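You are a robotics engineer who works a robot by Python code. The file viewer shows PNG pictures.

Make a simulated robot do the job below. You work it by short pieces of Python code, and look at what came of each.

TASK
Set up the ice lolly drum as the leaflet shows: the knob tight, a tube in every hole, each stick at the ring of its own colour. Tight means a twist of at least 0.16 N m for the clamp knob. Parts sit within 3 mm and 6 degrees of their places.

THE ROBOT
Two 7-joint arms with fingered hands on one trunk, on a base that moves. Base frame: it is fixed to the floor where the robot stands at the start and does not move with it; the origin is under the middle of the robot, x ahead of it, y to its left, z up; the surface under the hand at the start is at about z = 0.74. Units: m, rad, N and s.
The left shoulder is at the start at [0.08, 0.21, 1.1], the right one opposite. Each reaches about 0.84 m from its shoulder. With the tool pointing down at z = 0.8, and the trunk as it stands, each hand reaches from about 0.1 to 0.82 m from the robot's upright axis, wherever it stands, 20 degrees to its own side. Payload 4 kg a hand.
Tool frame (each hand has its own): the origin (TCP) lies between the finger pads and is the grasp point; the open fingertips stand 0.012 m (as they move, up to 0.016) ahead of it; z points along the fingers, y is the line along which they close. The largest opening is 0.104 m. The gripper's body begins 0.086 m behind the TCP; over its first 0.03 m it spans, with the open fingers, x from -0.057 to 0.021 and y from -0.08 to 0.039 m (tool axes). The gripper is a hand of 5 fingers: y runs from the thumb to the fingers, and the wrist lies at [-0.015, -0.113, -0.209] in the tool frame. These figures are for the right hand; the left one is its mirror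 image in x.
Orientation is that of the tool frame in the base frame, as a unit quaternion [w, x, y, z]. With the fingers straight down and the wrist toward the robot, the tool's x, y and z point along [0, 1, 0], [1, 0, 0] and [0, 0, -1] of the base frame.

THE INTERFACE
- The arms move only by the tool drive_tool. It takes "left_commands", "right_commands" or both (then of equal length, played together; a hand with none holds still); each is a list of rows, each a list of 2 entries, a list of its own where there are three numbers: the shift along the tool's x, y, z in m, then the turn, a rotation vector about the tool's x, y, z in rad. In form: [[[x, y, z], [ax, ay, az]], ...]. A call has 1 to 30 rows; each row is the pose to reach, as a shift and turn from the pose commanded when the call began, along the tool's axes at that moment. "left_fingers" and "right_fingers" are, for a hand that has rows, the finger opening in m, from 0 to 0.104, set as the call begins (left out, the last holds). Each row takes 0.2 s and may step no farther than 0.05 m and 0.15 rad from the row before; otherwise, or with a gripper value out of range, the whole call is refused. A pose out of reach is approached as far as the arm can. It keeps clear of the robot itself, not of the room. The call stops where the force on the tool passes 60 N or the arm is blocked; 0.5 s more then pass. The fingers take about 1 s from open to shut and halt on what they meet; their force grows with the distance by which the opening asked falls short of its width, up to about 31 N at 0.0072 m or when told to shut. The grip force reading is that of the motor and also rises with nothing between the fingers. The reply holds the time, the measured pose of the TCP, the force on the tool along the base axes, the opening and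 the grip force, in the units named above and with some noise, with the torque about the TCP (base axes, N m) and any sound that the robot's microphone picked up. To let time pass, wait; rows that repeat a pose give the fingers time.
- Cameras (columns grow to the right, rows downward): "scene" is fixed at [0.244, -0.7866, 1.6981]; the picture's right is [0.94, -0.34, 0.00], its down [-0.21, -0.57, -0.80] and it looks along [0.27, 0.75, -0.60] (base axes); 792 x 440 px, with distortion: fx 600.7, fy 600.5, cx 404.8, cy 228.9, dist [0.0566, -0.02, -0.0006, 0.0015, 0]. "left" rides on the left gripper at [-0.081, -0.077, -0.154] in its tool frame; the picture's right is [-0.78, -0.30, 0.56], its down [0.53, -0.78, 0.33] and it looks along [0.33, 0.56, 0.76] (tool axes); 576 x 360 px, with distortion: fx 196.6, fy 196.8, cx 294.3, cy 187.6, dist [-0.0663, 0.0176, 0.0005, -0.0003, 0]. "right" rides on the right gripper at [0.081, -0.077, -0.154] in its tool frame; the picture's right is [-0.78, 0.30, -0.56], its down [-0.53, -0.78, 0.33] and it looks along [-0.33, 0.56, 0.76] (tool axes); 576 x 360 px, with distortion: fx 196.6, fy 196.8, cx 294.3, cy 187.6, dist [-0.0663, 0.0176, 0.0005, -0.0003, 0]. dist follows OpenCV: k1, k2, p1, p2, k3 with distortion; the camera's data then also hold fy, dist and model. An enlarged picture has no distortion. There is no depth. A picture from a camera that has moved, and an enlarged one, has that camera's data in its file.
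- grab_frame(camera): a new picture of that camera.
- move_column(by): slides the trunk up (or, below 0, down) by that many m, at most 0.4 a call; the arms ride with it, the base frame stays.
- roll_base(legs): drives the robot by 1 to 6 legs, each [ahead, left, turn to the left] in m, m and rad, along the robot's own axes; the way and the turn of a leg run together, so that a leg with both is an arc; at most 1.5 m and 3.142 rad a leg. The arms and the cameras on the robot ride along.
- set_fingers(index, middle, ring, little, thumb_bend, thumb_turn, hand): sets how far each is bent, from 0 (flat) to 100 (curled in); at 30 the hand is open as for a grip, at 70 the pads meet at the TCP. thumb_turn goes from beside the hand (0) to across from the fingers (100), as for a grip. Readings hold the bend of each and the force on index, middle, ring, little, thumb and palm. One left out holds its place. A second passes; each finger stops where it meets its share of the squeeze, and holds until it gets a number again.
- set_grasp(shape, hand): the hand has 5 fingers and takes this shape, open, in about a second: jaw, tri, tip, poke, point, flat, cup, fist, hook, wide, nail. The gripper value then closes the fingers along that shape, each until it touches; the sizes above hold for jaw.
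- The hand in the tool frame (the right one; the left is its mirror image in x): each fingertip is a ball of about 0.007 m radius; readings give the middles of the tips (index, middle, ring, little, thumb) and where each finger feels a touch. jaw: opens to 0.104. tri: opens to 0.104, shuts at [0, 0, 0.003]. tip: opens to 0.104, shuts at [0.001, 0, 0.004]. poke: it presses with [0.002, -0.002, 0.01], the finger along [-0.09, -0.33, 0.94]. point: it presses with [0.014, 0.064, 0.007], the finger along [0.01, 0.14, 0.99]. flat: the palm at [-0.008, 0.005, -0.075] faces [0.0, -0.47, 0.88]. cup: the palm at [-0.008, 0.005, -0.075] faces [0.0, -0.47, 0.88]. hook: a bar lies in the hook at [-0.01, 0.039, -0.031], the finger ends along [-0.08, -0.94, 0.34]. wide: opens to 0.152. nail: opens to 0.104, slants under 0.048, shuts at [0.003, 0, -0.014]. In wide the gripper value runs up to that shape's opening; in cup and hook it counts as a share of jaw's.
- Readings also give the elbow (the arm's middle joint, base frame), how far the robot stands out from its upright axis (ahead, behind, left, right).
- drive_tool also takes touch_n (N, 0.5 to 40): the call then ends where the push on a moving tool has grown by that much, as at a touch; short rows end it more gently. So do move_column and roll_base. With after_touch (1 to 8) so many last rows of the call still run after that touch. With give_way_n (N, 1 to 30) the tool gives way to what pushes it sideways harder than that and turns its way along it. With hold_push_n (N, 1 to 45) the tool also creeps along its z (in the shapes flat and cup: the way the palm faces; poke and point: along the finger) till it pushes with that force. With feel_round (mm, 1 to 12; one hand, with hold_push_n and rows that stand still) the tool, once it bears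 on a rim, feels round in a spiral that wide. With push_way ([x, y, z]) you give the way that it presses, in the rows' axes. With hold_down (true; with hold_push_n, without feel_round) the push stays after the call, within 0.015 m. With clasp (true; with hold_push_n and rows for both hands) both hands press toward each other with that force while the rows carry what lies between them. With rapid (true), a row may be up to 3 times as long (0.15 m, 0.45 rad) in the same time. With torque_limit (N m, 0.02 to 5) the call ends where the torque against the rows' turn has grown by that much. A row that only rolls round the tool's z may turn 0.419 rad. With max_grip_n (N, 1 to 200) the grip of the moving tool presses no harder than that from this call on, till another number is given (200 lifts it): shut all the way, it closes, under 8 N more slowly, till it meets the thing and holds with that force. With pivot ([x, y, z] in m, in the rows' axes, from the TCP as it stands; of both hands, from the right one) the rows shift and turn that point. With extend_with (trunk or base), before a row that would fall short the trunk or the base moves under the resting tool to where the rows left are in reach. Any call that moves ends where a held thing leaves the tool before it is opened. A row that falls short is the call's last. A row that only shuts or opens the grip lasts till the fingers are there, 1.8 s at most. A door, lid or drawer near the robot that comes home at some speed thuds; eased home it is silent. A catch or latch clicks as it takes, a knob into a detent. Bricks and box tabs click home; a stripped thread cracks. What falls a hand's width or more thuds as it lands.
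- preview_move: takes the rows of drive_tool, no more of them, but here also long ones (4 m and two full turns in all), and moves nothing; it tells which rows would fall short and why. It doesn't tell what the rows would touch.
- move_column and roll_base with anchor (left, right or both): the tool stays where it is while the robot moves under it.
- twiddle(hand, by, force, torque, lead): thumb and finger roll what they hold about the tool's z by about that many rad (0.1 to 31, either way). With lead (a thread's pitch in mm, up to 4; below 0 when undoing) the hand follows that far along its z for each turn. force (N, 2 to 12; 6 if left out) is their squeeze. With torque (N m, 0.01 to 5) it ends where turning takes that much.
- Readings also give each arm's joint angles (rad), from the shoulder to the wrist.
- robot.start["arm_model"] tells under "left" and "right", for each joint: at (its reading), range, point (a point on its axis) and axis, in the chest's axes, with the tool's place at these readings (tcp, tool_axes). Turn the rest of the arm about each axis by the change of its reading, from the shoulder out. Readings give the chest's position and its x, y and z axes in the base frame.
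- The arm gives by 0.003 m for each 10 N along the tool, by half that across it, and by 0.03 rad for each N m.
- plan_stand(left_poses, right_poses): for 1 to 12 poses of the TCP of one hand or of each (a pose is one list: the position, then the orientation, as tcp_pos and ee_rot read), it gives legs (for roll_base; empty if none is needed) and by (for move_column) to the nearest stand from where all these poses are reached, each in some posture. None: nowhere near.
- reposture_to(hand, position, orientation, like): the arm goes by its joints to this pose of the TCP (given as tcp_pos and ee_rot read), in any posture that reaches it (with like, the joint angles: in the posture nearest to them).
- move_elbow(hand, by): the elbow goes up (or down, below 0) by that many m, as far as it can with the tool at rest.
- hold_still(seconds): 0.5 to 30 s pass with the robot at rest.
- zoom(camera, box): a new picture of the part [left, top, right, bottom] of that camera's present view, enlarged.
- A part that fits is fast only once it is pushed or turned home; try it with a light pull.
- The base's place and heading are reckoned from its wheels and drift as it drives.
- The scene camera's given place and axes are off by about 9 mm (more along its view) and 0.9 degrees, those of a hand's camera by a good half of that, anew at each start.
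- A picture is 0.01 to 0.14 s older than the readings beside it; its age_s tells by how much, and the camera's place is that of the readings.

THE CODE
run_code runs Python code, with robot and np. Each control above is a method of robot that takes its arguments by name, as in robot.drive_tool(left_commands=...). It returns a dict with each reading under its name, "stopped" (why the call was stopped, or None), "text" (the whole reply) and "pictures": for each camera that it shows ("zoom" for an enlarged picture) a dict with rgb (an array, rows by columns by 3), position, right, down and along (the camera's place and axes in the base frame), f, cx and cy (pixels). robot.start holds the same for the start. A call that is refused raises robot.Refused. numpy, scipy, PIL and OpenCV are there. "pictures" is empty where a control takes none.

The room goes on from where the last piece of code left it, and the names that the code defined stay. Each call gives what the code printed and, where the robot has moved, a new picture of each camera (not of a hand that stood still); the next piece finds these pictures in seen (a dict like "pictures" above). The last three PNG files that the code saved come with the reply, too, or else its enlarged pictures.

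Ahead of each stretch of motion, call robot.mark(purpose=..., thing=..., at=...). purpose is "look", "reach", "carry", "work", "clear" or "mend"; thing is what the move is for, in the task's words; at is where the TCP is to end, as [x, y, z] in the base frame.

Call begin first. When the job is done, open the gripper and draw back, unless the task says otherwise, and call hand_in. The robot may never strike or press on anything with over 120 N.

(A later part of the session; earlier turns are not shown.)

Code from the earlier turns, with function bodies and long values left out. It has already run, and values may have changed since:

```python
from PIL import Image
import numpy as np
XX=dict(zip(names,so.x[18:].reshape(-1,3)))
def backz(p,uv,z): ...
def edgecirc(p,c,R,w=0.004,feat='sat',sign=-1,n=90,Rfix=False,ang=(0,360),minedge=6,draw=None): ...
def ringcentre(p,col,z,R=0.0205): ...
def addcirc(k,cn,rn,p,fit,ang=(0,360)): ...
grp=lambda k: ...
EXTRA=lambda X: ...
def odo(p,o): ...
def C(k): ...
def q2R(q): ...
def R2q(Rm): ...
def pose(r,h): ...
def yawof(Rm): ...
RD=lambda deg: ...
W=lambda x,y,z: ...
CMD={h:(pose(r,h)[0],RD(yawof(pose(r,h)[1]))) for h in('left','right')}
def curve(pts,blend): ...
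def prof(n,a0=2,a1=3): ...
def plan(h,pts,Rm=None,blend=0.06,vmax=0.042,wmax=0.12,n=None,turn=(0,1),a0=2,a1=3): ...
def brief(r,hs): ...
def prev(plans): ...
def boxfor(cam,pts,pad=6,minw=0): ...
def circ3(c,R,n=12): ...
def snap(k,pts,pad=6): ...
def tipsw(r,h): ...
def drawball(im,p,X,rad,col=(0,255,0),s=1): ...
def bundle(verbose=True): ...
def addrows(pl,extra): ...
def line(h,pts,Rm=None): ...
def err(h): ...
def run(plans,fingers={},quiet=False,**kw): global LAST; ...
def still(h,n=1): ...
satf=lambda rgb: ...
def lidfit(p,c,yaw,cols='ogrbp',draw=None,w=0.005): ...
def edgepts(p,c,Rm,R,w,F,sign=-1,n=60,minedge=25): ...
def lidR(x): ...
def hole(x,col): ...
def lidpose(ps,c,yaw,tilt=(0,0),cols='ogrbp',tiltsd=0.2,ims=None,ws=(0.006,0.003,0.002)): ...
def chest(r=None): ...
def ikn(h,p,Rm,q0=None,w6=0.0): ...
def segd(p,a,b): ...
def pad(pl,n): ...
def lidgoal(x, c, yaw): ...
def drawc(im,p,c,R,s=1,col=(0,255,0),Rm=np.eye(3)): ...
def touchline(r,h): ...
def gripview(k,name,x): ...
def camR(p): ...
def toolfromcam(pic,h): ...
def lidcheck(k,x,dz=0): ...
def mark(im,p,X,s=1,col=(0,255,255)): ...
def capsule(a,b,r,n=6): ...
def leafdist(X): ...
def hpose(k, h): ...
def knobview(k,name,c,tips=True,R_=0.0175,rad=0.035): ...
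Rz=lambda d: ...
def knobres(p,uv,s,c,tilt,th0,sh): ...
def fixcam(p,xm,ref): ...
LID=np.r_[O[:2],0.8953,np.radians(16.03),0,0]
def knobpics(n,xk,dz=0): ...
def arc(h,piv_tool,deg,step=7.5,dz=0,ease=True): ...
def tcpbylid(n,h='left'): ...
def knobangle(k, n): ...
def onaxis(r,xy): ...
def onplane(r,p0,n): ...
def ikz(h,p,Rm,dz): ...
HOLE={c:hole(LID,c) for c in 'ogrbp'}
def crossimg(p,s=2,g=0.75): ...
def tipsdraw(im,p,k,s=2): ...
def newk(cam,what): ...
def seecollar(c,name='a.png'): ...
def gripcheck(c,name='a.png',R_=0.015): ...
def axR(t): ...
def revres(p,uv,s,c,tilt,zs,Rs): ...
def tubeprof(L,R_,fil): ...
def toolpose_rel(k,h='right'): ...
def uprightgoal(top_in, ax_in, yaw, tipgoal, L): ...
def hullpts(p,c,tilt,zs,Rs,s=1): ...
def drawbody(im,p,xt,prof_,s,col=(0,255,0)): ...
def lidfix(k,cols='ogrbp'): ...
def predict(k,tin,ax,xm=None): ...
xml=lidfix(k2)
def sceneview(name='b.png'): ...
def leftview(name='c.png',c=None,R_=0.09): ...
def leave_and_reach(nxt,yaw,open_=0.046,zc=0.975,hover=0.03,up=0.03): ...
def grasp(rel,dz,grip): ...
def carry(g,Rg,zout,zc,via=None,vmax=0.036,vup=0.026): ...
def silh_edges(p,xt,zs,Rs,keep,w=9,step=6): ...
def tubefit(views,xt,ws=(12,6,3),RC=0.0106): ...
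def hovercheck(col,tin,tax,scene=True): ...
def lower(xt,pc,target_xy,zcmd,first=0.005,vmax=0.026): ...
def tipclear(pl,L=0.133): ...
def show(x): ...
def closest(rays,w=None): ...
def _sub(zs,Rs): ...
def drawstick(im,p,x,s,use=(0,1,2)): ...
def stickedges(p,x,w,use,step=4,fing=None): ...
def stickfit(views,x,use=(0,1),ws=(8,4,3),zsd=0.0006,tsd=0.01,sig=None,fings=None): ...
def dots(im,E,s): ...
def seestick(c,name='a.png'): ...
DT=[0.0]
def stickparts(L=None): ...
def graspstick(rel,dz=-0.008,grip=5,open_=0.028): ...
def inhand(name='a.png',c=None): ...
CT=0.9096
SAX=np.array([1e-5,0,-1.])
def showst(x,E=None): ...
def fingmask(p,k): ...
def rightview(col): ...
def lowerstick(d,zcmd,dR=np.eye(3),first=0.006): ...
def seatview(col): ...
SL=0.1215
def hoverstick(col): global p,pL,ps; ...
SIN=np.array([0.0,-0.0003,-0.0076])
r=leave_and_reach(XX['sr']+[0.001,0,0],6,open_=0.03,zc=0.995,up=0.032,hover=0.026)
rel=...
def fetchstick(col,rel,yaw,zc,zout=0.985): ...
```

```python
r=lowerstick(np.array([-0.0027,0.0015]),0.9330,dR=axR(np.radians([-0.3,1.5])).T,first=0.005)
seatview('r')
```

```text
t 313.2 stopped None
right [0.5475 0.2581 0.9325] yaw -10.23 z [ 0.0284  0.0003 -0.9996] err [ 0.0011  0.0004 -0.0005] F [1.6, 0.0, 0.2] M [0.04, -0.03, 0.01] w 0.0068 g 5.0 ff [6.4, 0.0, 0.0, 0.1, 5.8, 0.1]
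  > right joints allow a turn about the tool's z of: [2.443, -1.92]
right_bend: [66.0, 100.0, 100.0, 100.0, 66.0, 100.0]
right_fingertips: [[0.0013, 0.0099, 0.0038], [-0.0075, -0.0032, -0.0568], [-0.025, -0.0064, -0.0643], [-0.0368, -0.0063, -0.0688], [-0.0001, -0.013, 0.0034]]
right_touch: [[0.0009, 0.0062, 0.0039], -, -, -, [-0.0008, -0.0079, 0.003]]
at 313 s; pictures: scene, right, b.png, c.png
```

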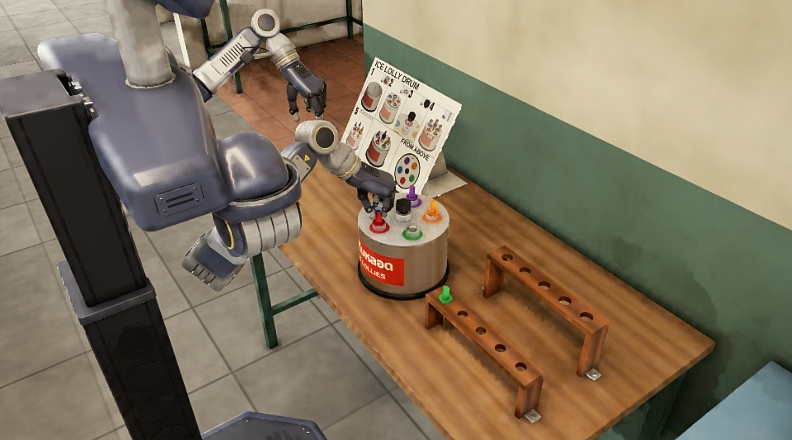

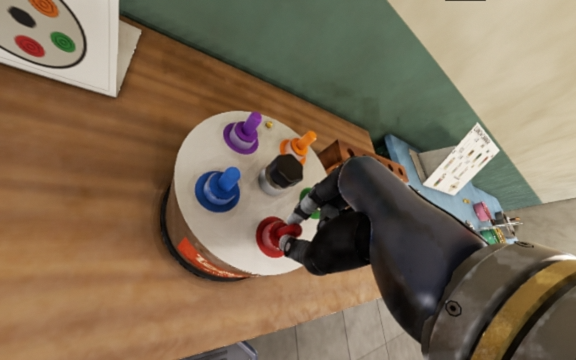

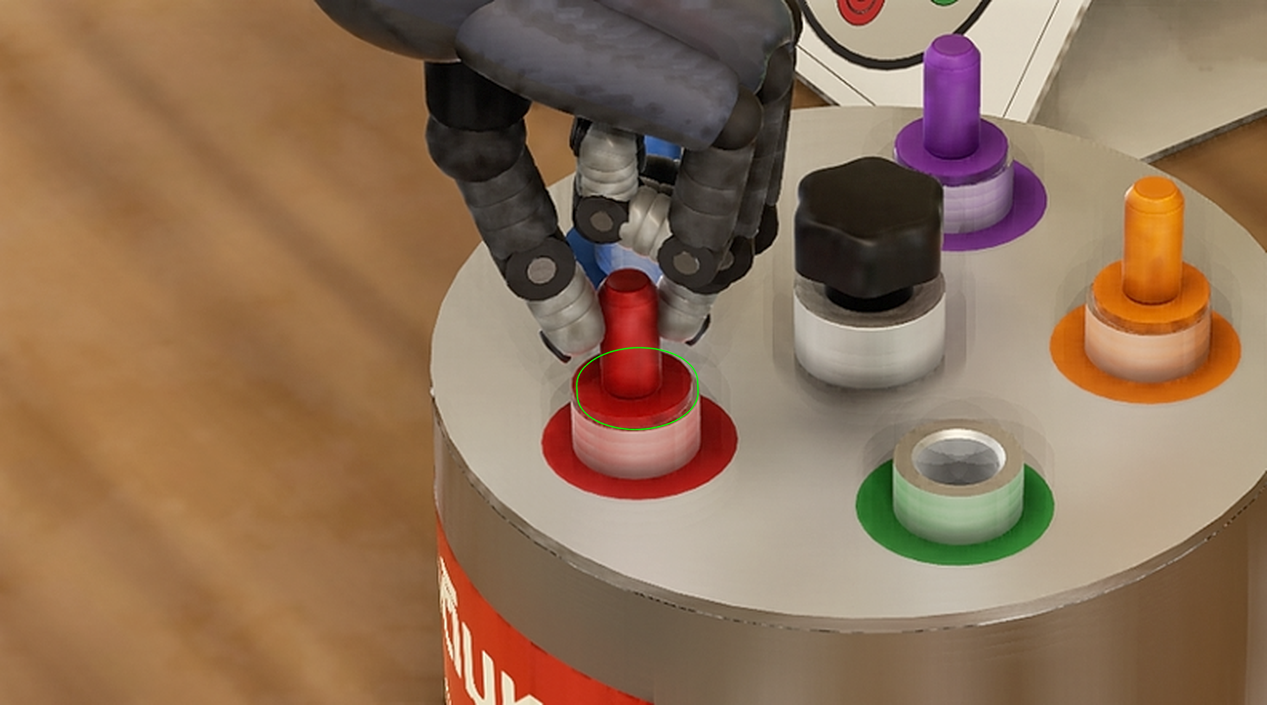

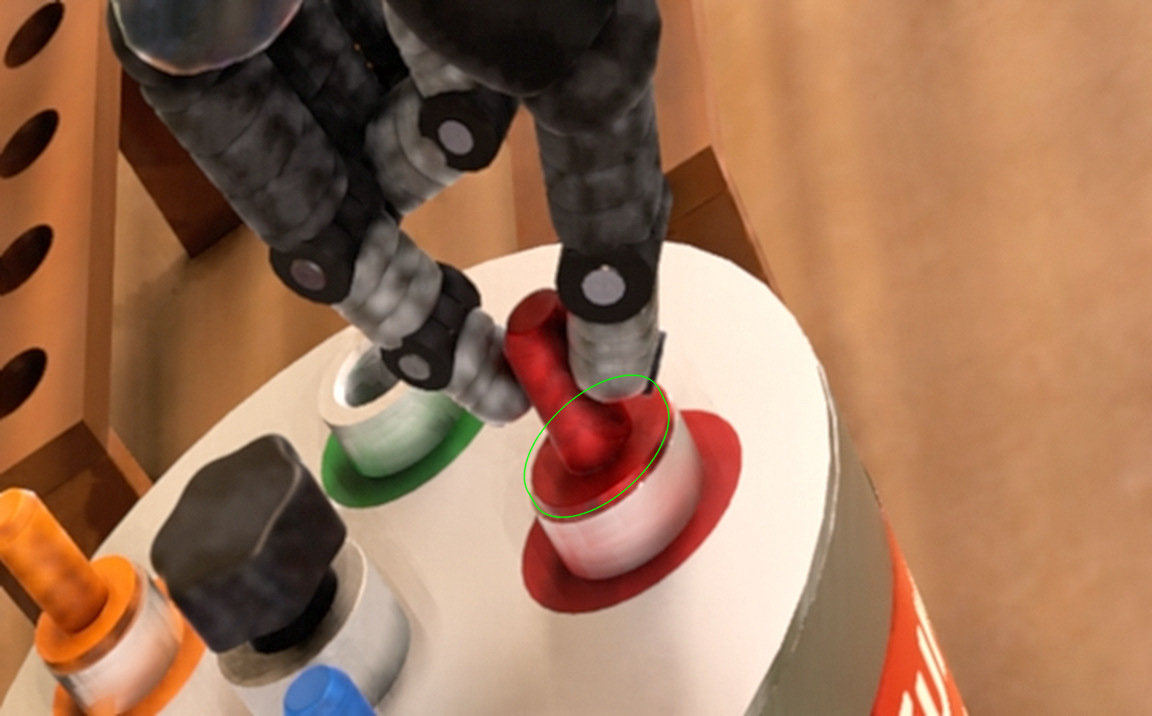

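```python
NEXTTHING='green stick'
r=leave_and_reach(XX['sg']+[0.001,0,0],6,open_=0.03,zc=0.995,up=0.032,hover=0.026)
THING='green stick'
if r is not None:
    DT[0]=0.0;rel=seestick(XX['sg']);p2=leftview('b.png')
```

```text
t 317.3 stopped None
right [0.6269 0.0493 0.8957] yaw 5.84 z [ 0.0012  0.0043 -1.    ] err [ 0.001  -0.0001  0.001 ] F [0.0, 0.3, -0.6] M [0.02, -0.02, 0.0] w 0.0306 g 0.2 ff [0.1, 0.0, 0.0, 0.1, 0.0, 0.0]
  > right joints allow a turn about the tool's z of: [3.491, -1.047]
stick [0.6251 0.0499 0.8673] [-0.0162 -0.038 ] cam tcp [0.6256 0.0496 0.8932] read [0.6269 0.0493 0.8957] rel [-0.0005  0.0003 -0.0259]
at 317 s; pictures: scene, right, a.png, b.png
```

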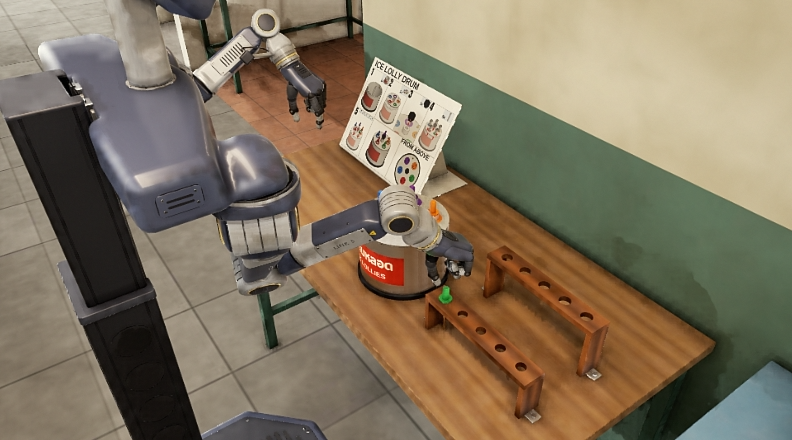

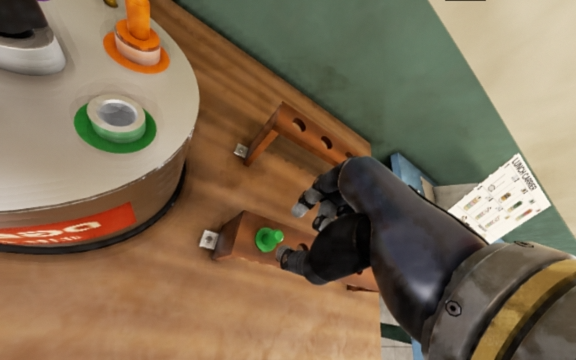

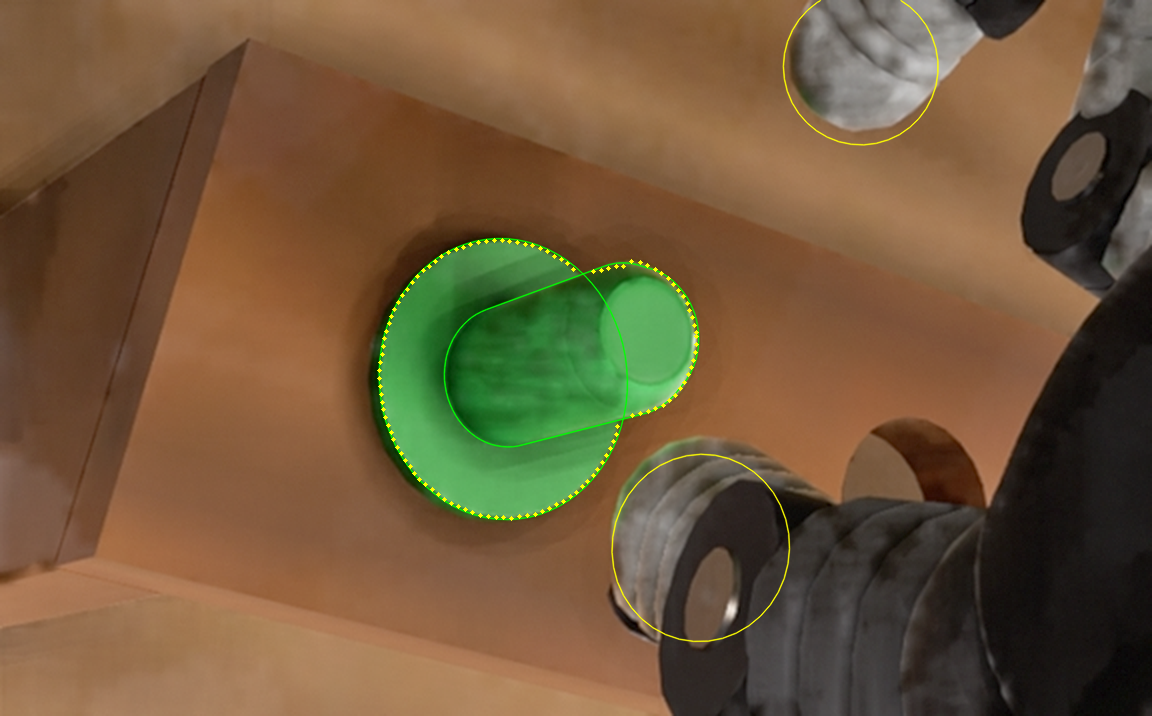

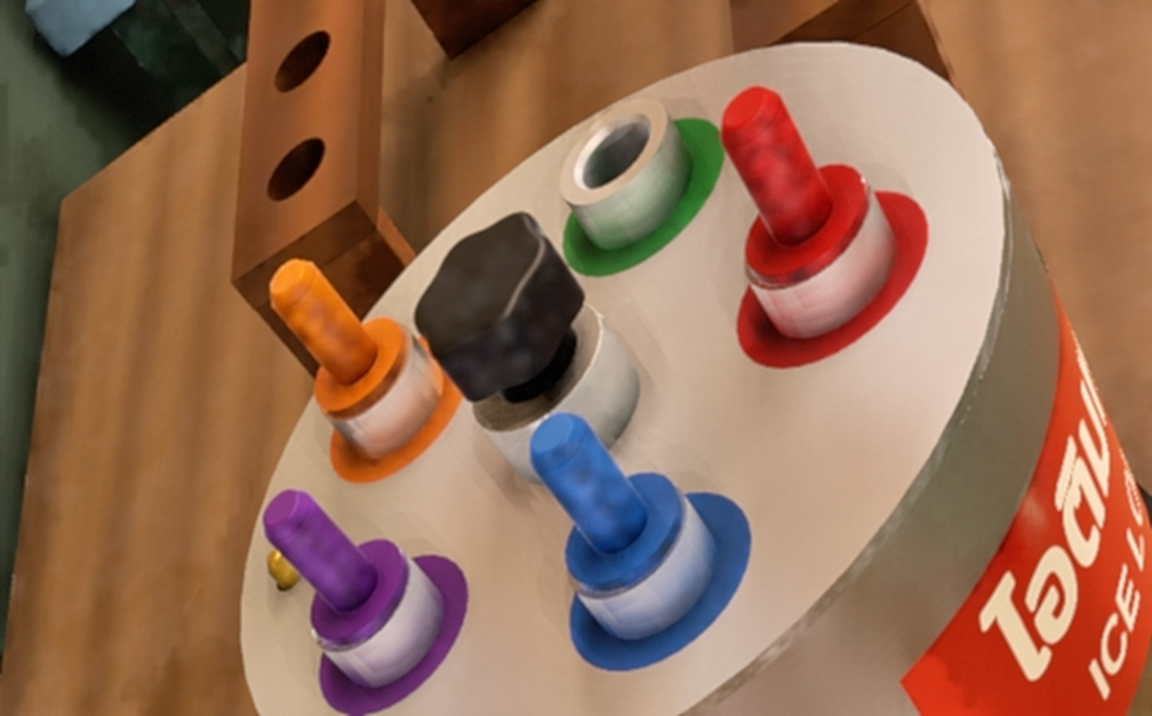

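```python
res=fetchstick('g',rel+[0.0002,0,0],6,1.054)
```

```text
t 320.0 stopped None
right [0.6271 0.0486 0.8612] yaw 5.84 z [ 0.0012  0.0043 -1.    ] err [ 0.0014 -0.001   0.0004] F [0.2, -1.6, 0.8] M [0.01, -0.01, -0.01] w 0.0114 g 4.6 ff [4.4, 0.0, 0.0, 0.1, 4.4, 0.0]
  > right joints allow a turn about the tool's z of: [3.491, -1.222]
right_bend: [66.0, 94.0, 97.0, 98.0, 66.0, 100.0]
right_fingertips: [[0.0009, 0.0125, 0.0038], [-0.0087, -0.0036, -0.0494], [-0.0249, -0.0072, -0.0584], [-0.0358, -0.0077, -0.0635], [-0.0005, -0.0127, 0.0032]]
right_touch: [[0.0009, 0.0073, 0.0036], -, -, -, [0.0001, -0.0062, 0.003]]
t 323.2 stopped None
right [0.6115 0.2074 1.0365] yaw 5.84 z [-0.0001  0.0028 -1.    ] err [ 0.0012 -0.0011 -0.    ] F [-1.0, -0.8, -0.1] M [0.0, 0.02, 0.02] w 0.009 g 5.3 ff [4.8, 0.0, 0.0, 0.0, 4.8, 0.1]
  > right joints allow a turn about the tool's z of: [2.094, -2.094]
right_bend: [65.0, 100.0, 100.0, 100.0, 67.0, 100.0]
right_fingertips: [[0.0009, 0.0125, 0.0038], [-0.0092, -0.0021, -0.0575], [-0.0252, -0.0057, -0.0631], [-0.0362, -0.0062, -0.0694], [0.0002, -0.0119, 0.0027]]
right_touch: [[0.001, 0.0091, 0.0039], -, -, -, [-0.0001, -0.0058, 0.0027]]
collar (right) (array([0.6118, 0.2091, 0.9096]), np.float64(0.01489797286022053), np.float64(0.95)) hole [0.61   0.2084 0.8953] tcp [0.6122 0.2066 1.0364]
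right only: top [0.6143 0.208  1.0437] [-0.4553  0.0062] top-collar [ 0.0025 -0.0011  0.1341] tip-collar [ 0.0025 -0.0021  0.0126] in hand [ 0.0012  0.0022 -0.0074]
side: top [0.6131 0.2075 1.0449] [0.2729 0.9264] top-hole [ 0.0031 -0.0009  0.1496] tip-hole [ 0.0011 -0.0003  0.0281]
at 323 s; pictures: scene, right, a.png, b.png, c.png
```

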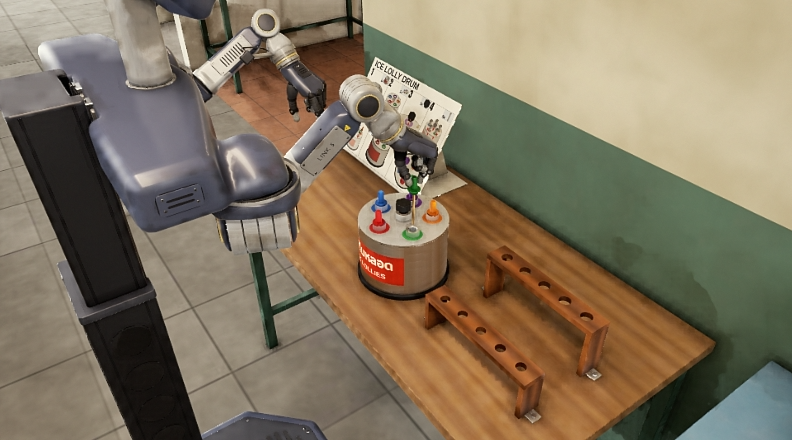

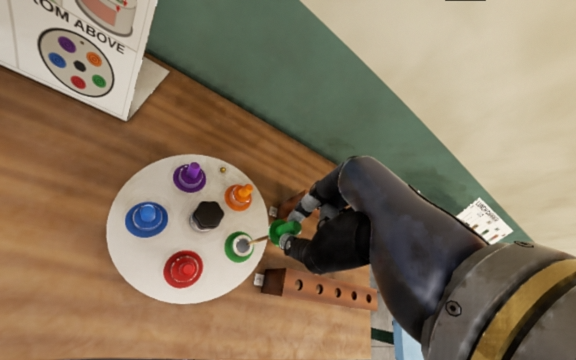

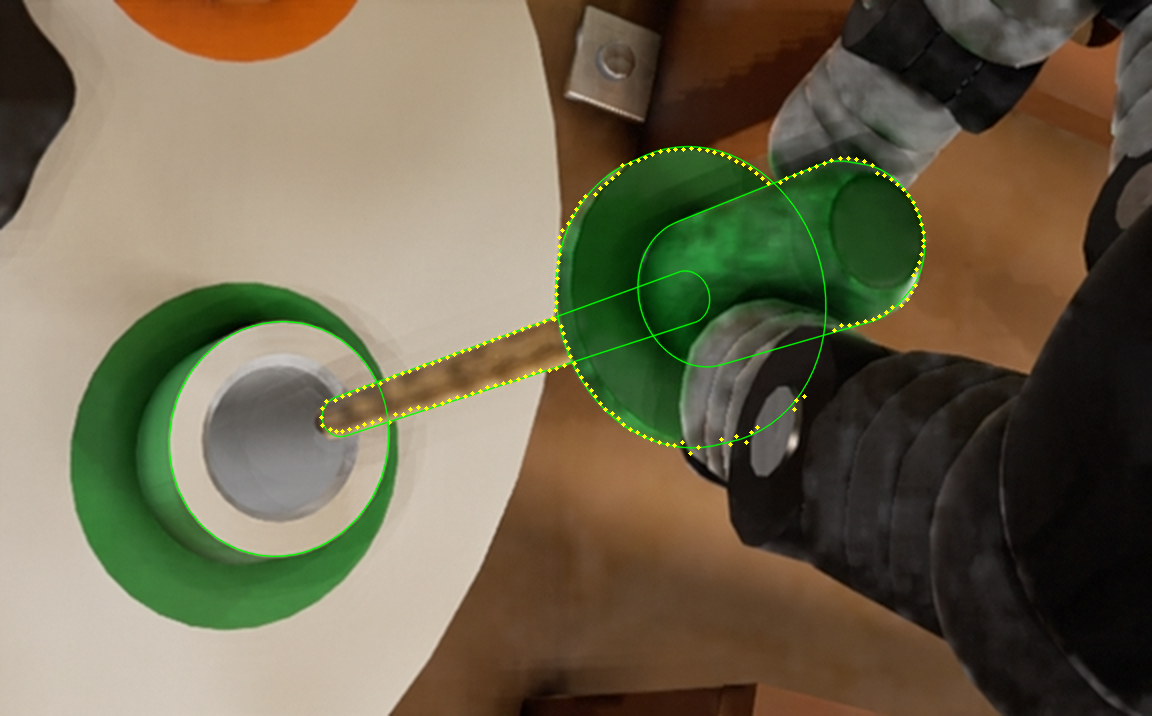

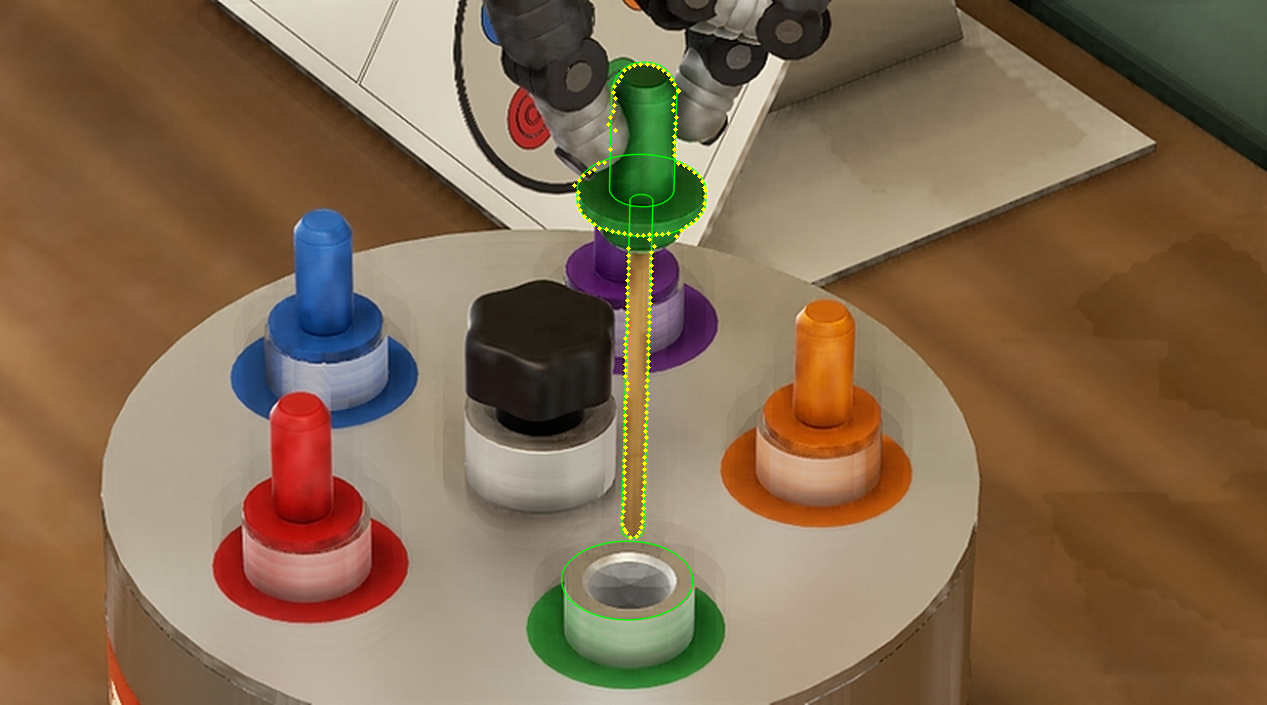

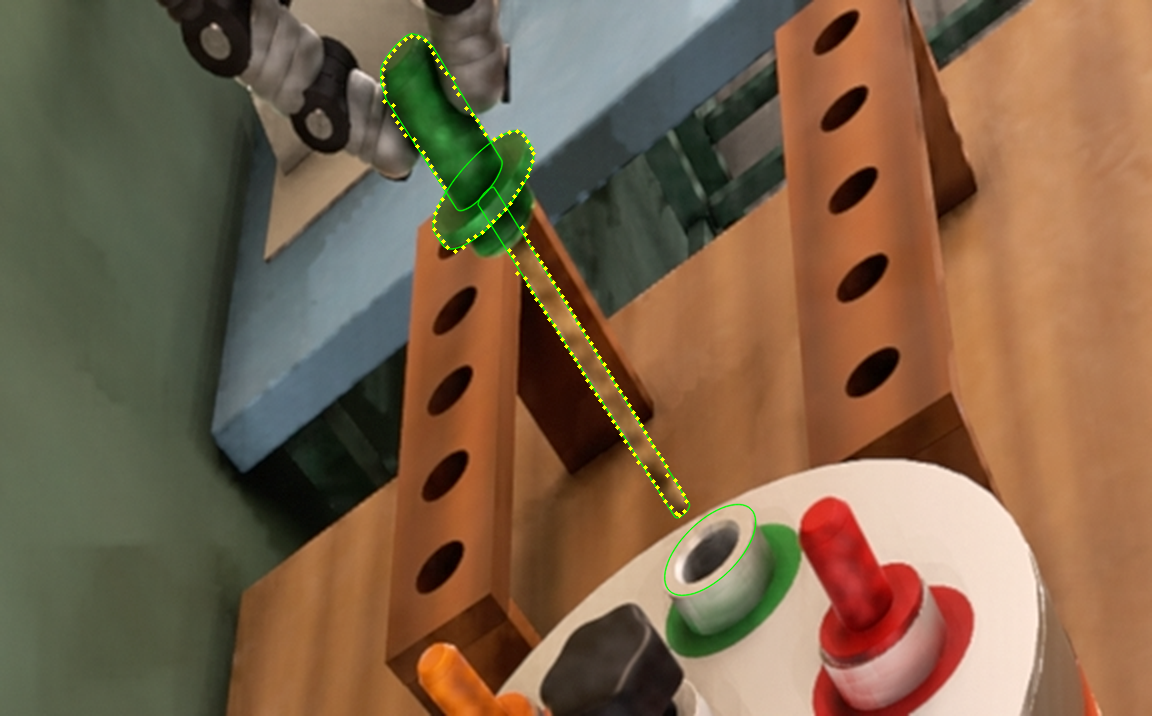

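```python
r=lowerstick(np.array([-0.0022,0.0008]),0.9334)
seatview('g')
```

```text
t 325.2 stopped None
right [0.6087 0.2094 0.9336] yaw 5.84 z [ 0.0012  0.0043 -1.    ] err [0.0006 0.0001 0.0002] F [-1.0, 1.0, 0.0] M [0.02, -0.02, 0.0] w 0.0091 g 5.4 ff [4.9, 0.0, 0.1, 0.1, 4.9, 0.0]
  > right joints allow a turn about the tool's z of: [2.793, -1.396]
right_bend: [65.0, 100.0, 100.0, 100.0, 67.0, 100.0]
right_fingertips: [[0.0009, 0.0125, 0.0038], [-0.0092, -0.0021, -0.0575], [-0.0252, -0.0057, -0.0631], [-0.0362, -0.0062, -0.0694], [0.0002, -0.0119, 0.0027]]
right_touch: [[0.0009, 0.008, 0.0037], -, -, -, [-0.0004, -0.0053, 0.0032]]
at 325 s; pictures: scene, right, b.png, c.png
```

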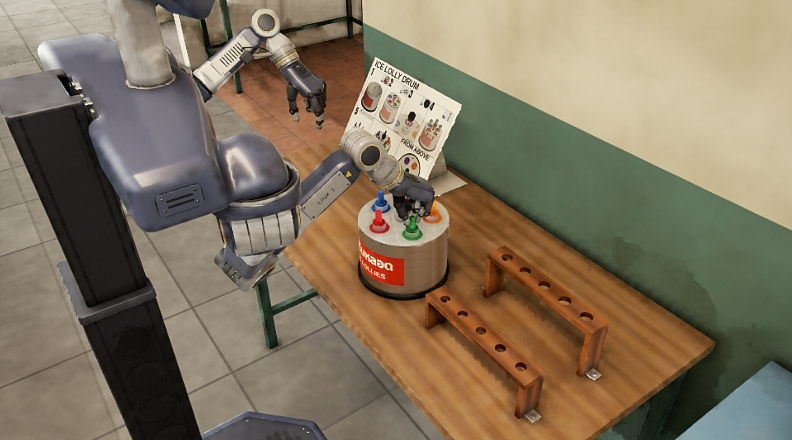

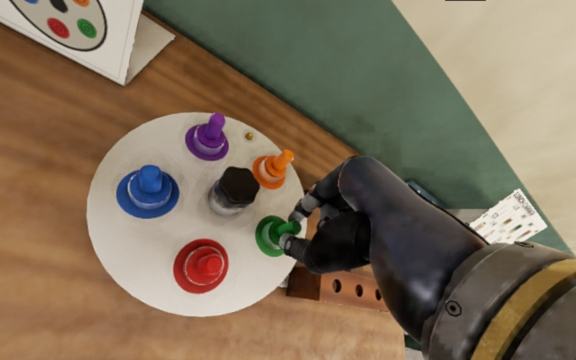

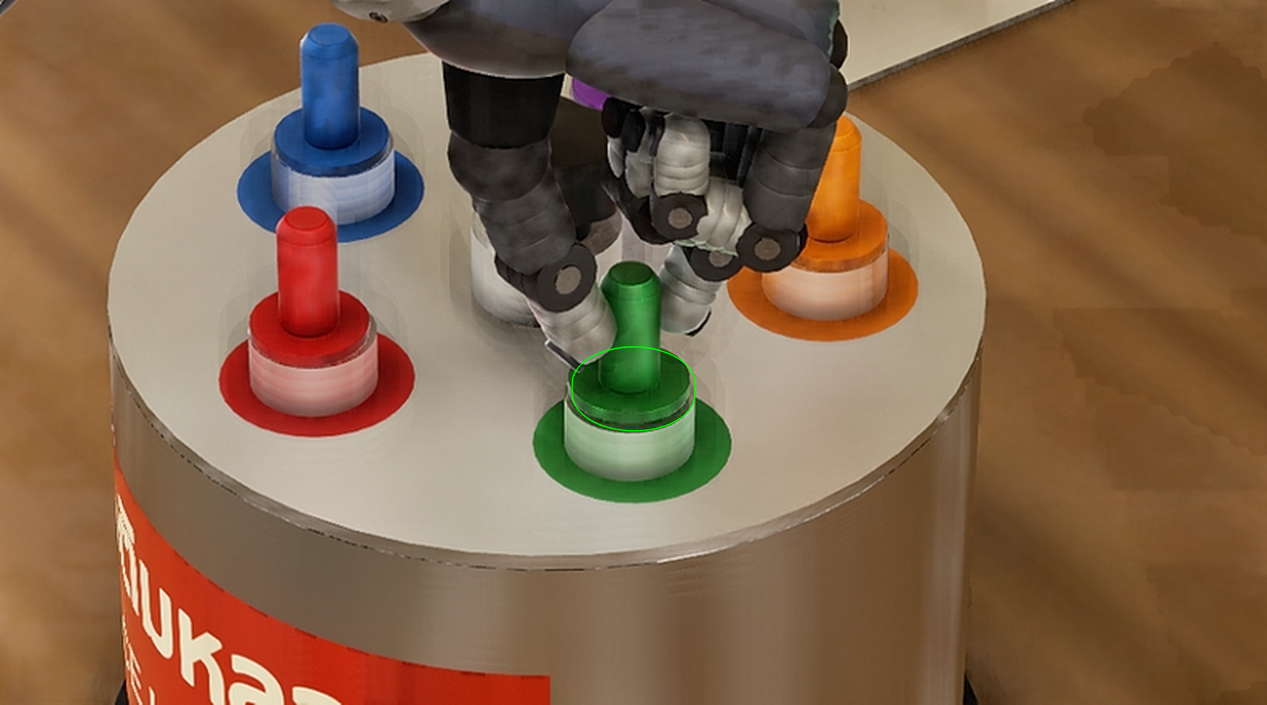

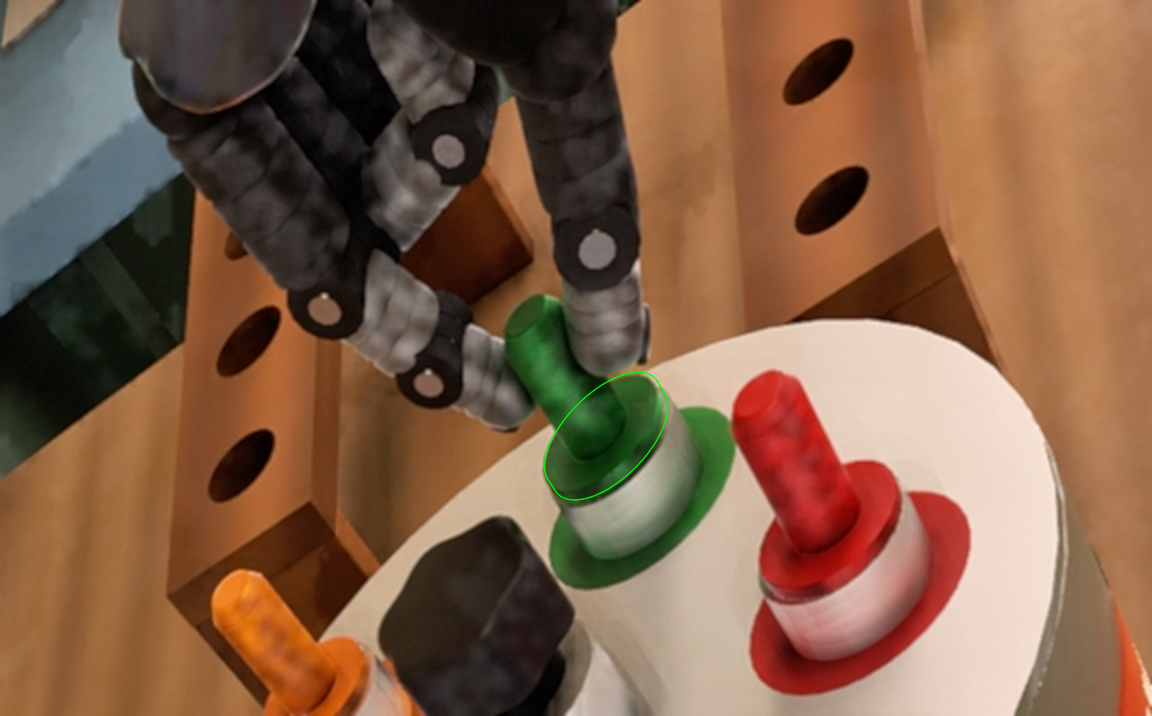

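```python
p0=CMD['right'][0];tg=np.array([0.55,0.13,1.10])
pl=plan('right',[np.r_[p0[:2],1.04],tg],RD(6),blend=0.06,vmax=0.036,a0=2,a1=4)
t=robot.preview_move(right_commands=pl[0])['text'].split('\n')[0];print(t)
if 'every row' in t:
    robot.mark(purpose='clear',thing=THING,at=[float(a) for a in tg])
    run({'right':still('right')},{'right':0.05},quiet=True)
    r=run({'right':pl})
    ps=sceneview('a.png');pL=leftview('b.png')
    k=newk('r','fin');p=snap(k,np.r_[circ3(LID[:3],0.1),circ3(LID[:3]+[0,0,0.05],0.08)],3);Image.fromarray(crossimg(p,2,0.9)).save('c.png')
    DT[0]=0.003;pL=fixcam(pL,xml,LID)
    for c in 'ogrbp':
        x,E=stickfit([ps,pL],np.r_[HOLE[c][:2],CT+0.0322,0,0],use=(0,1),ws=(8,5,3),zsd=0.01,tsd=0.2)
        print(c,'top - place (mm)',np.round((x[:3]-np.r_[HOLE[c][:2],CT+0.0322])*1000,1),'tilt',np.round(np.degrees(x[3:]),1))
```

```text
every row is in reach
t 329.0 stopped None
right [0.5505 0.1293 1.101 ] yaw 5.84 z [ 0.0013  0.0015 -1.    ] err [ 0.0005 -0.0007  0.001 ] F [-0.3, 0.4, 0.2] M [0.05, -0.01, -0.04] w 0.0489 g 0.0 ff [0.0, 0.0, 0.0, 0.0, 0.0, 0.0]
  > right joints allow a turn about the tool's z of: [1.92, -1.047]
o top - place (mm) [ 1.  -0.  -1.2] tilt [0.6 0.1]
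g top - place (mm) [-0.4  0.3 -0.9] tilt [ 1.5 -0.1]
r top - place (mm) [-1.   0.4 -0.6] tilt [ 0.6 -0. ]
b top - place (mm) [ 0.7 -0.9 -0.6] tilt [ 0. -0.]
p top - place (mm) [-0.9 -0.4 -1. ] tilt [0.  0.4]
at 329 s; pictures: scene, right, a.png, b.png, c.png
```

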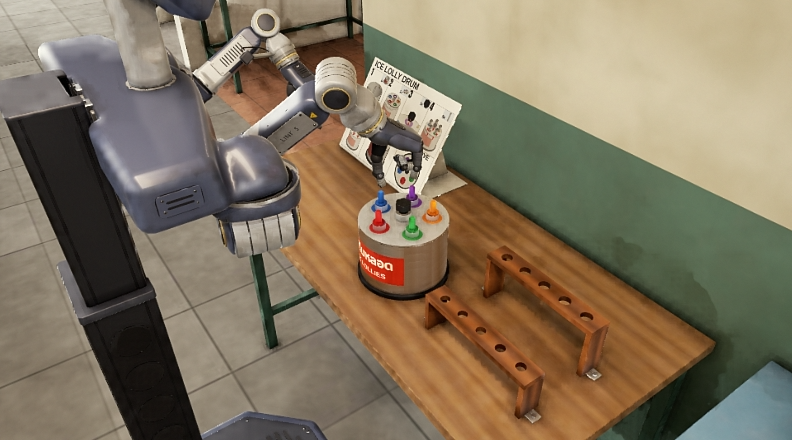

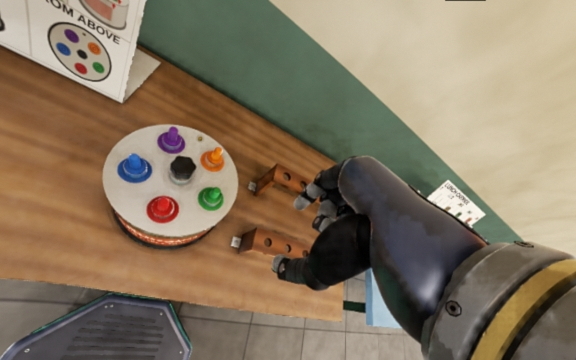

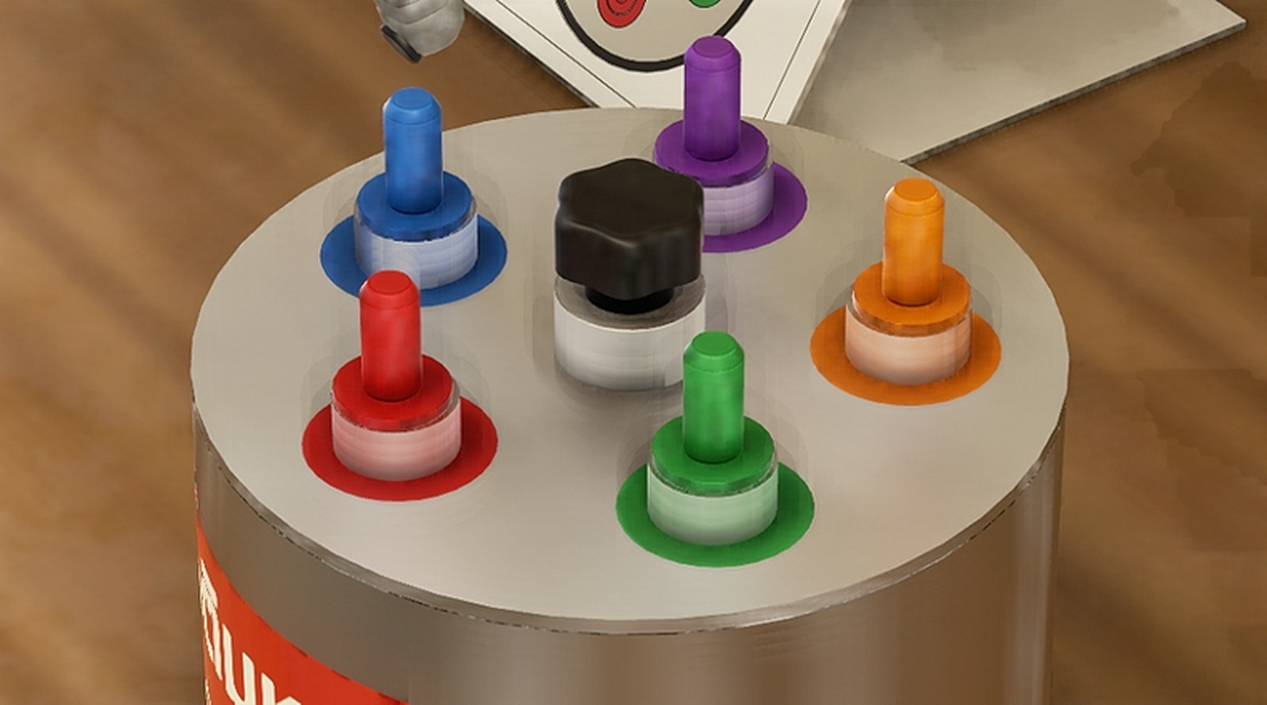

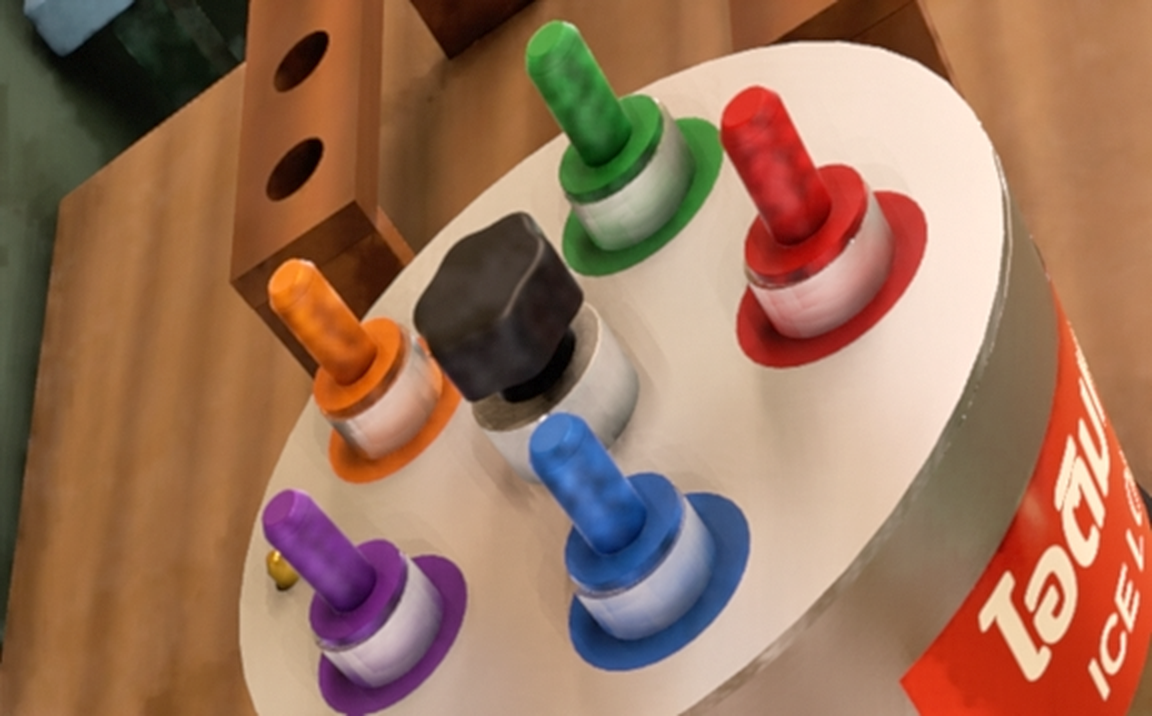

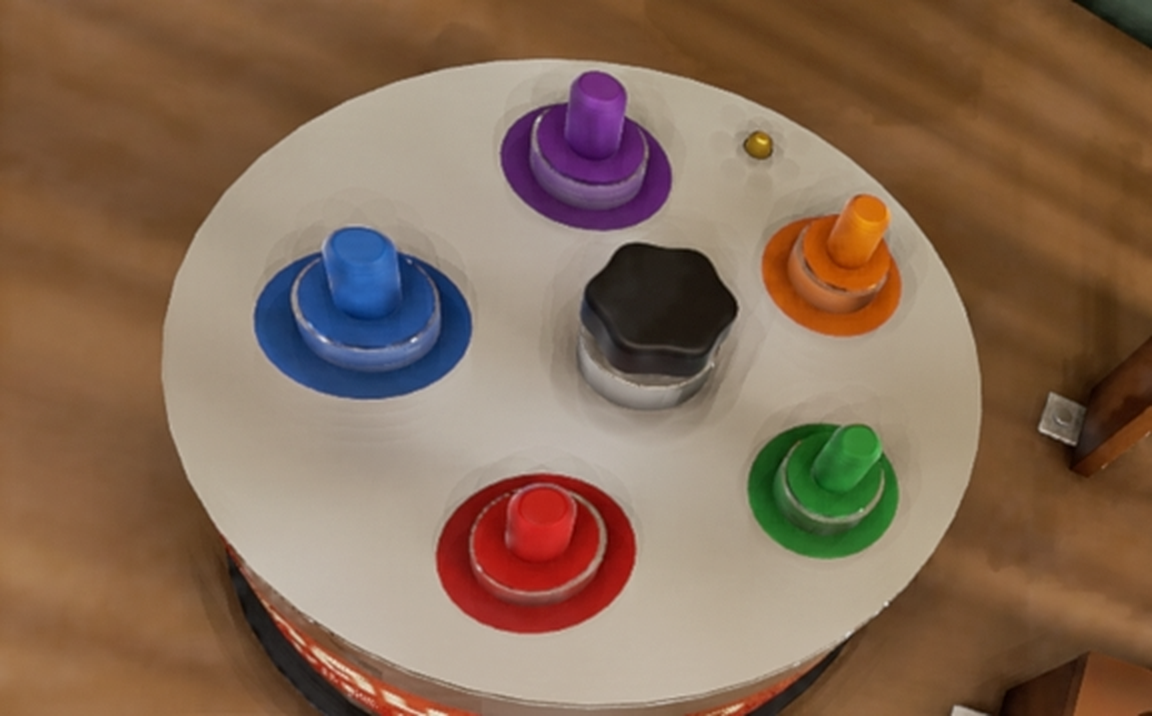

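Request:
hand_in()

```text
Handed in.
```

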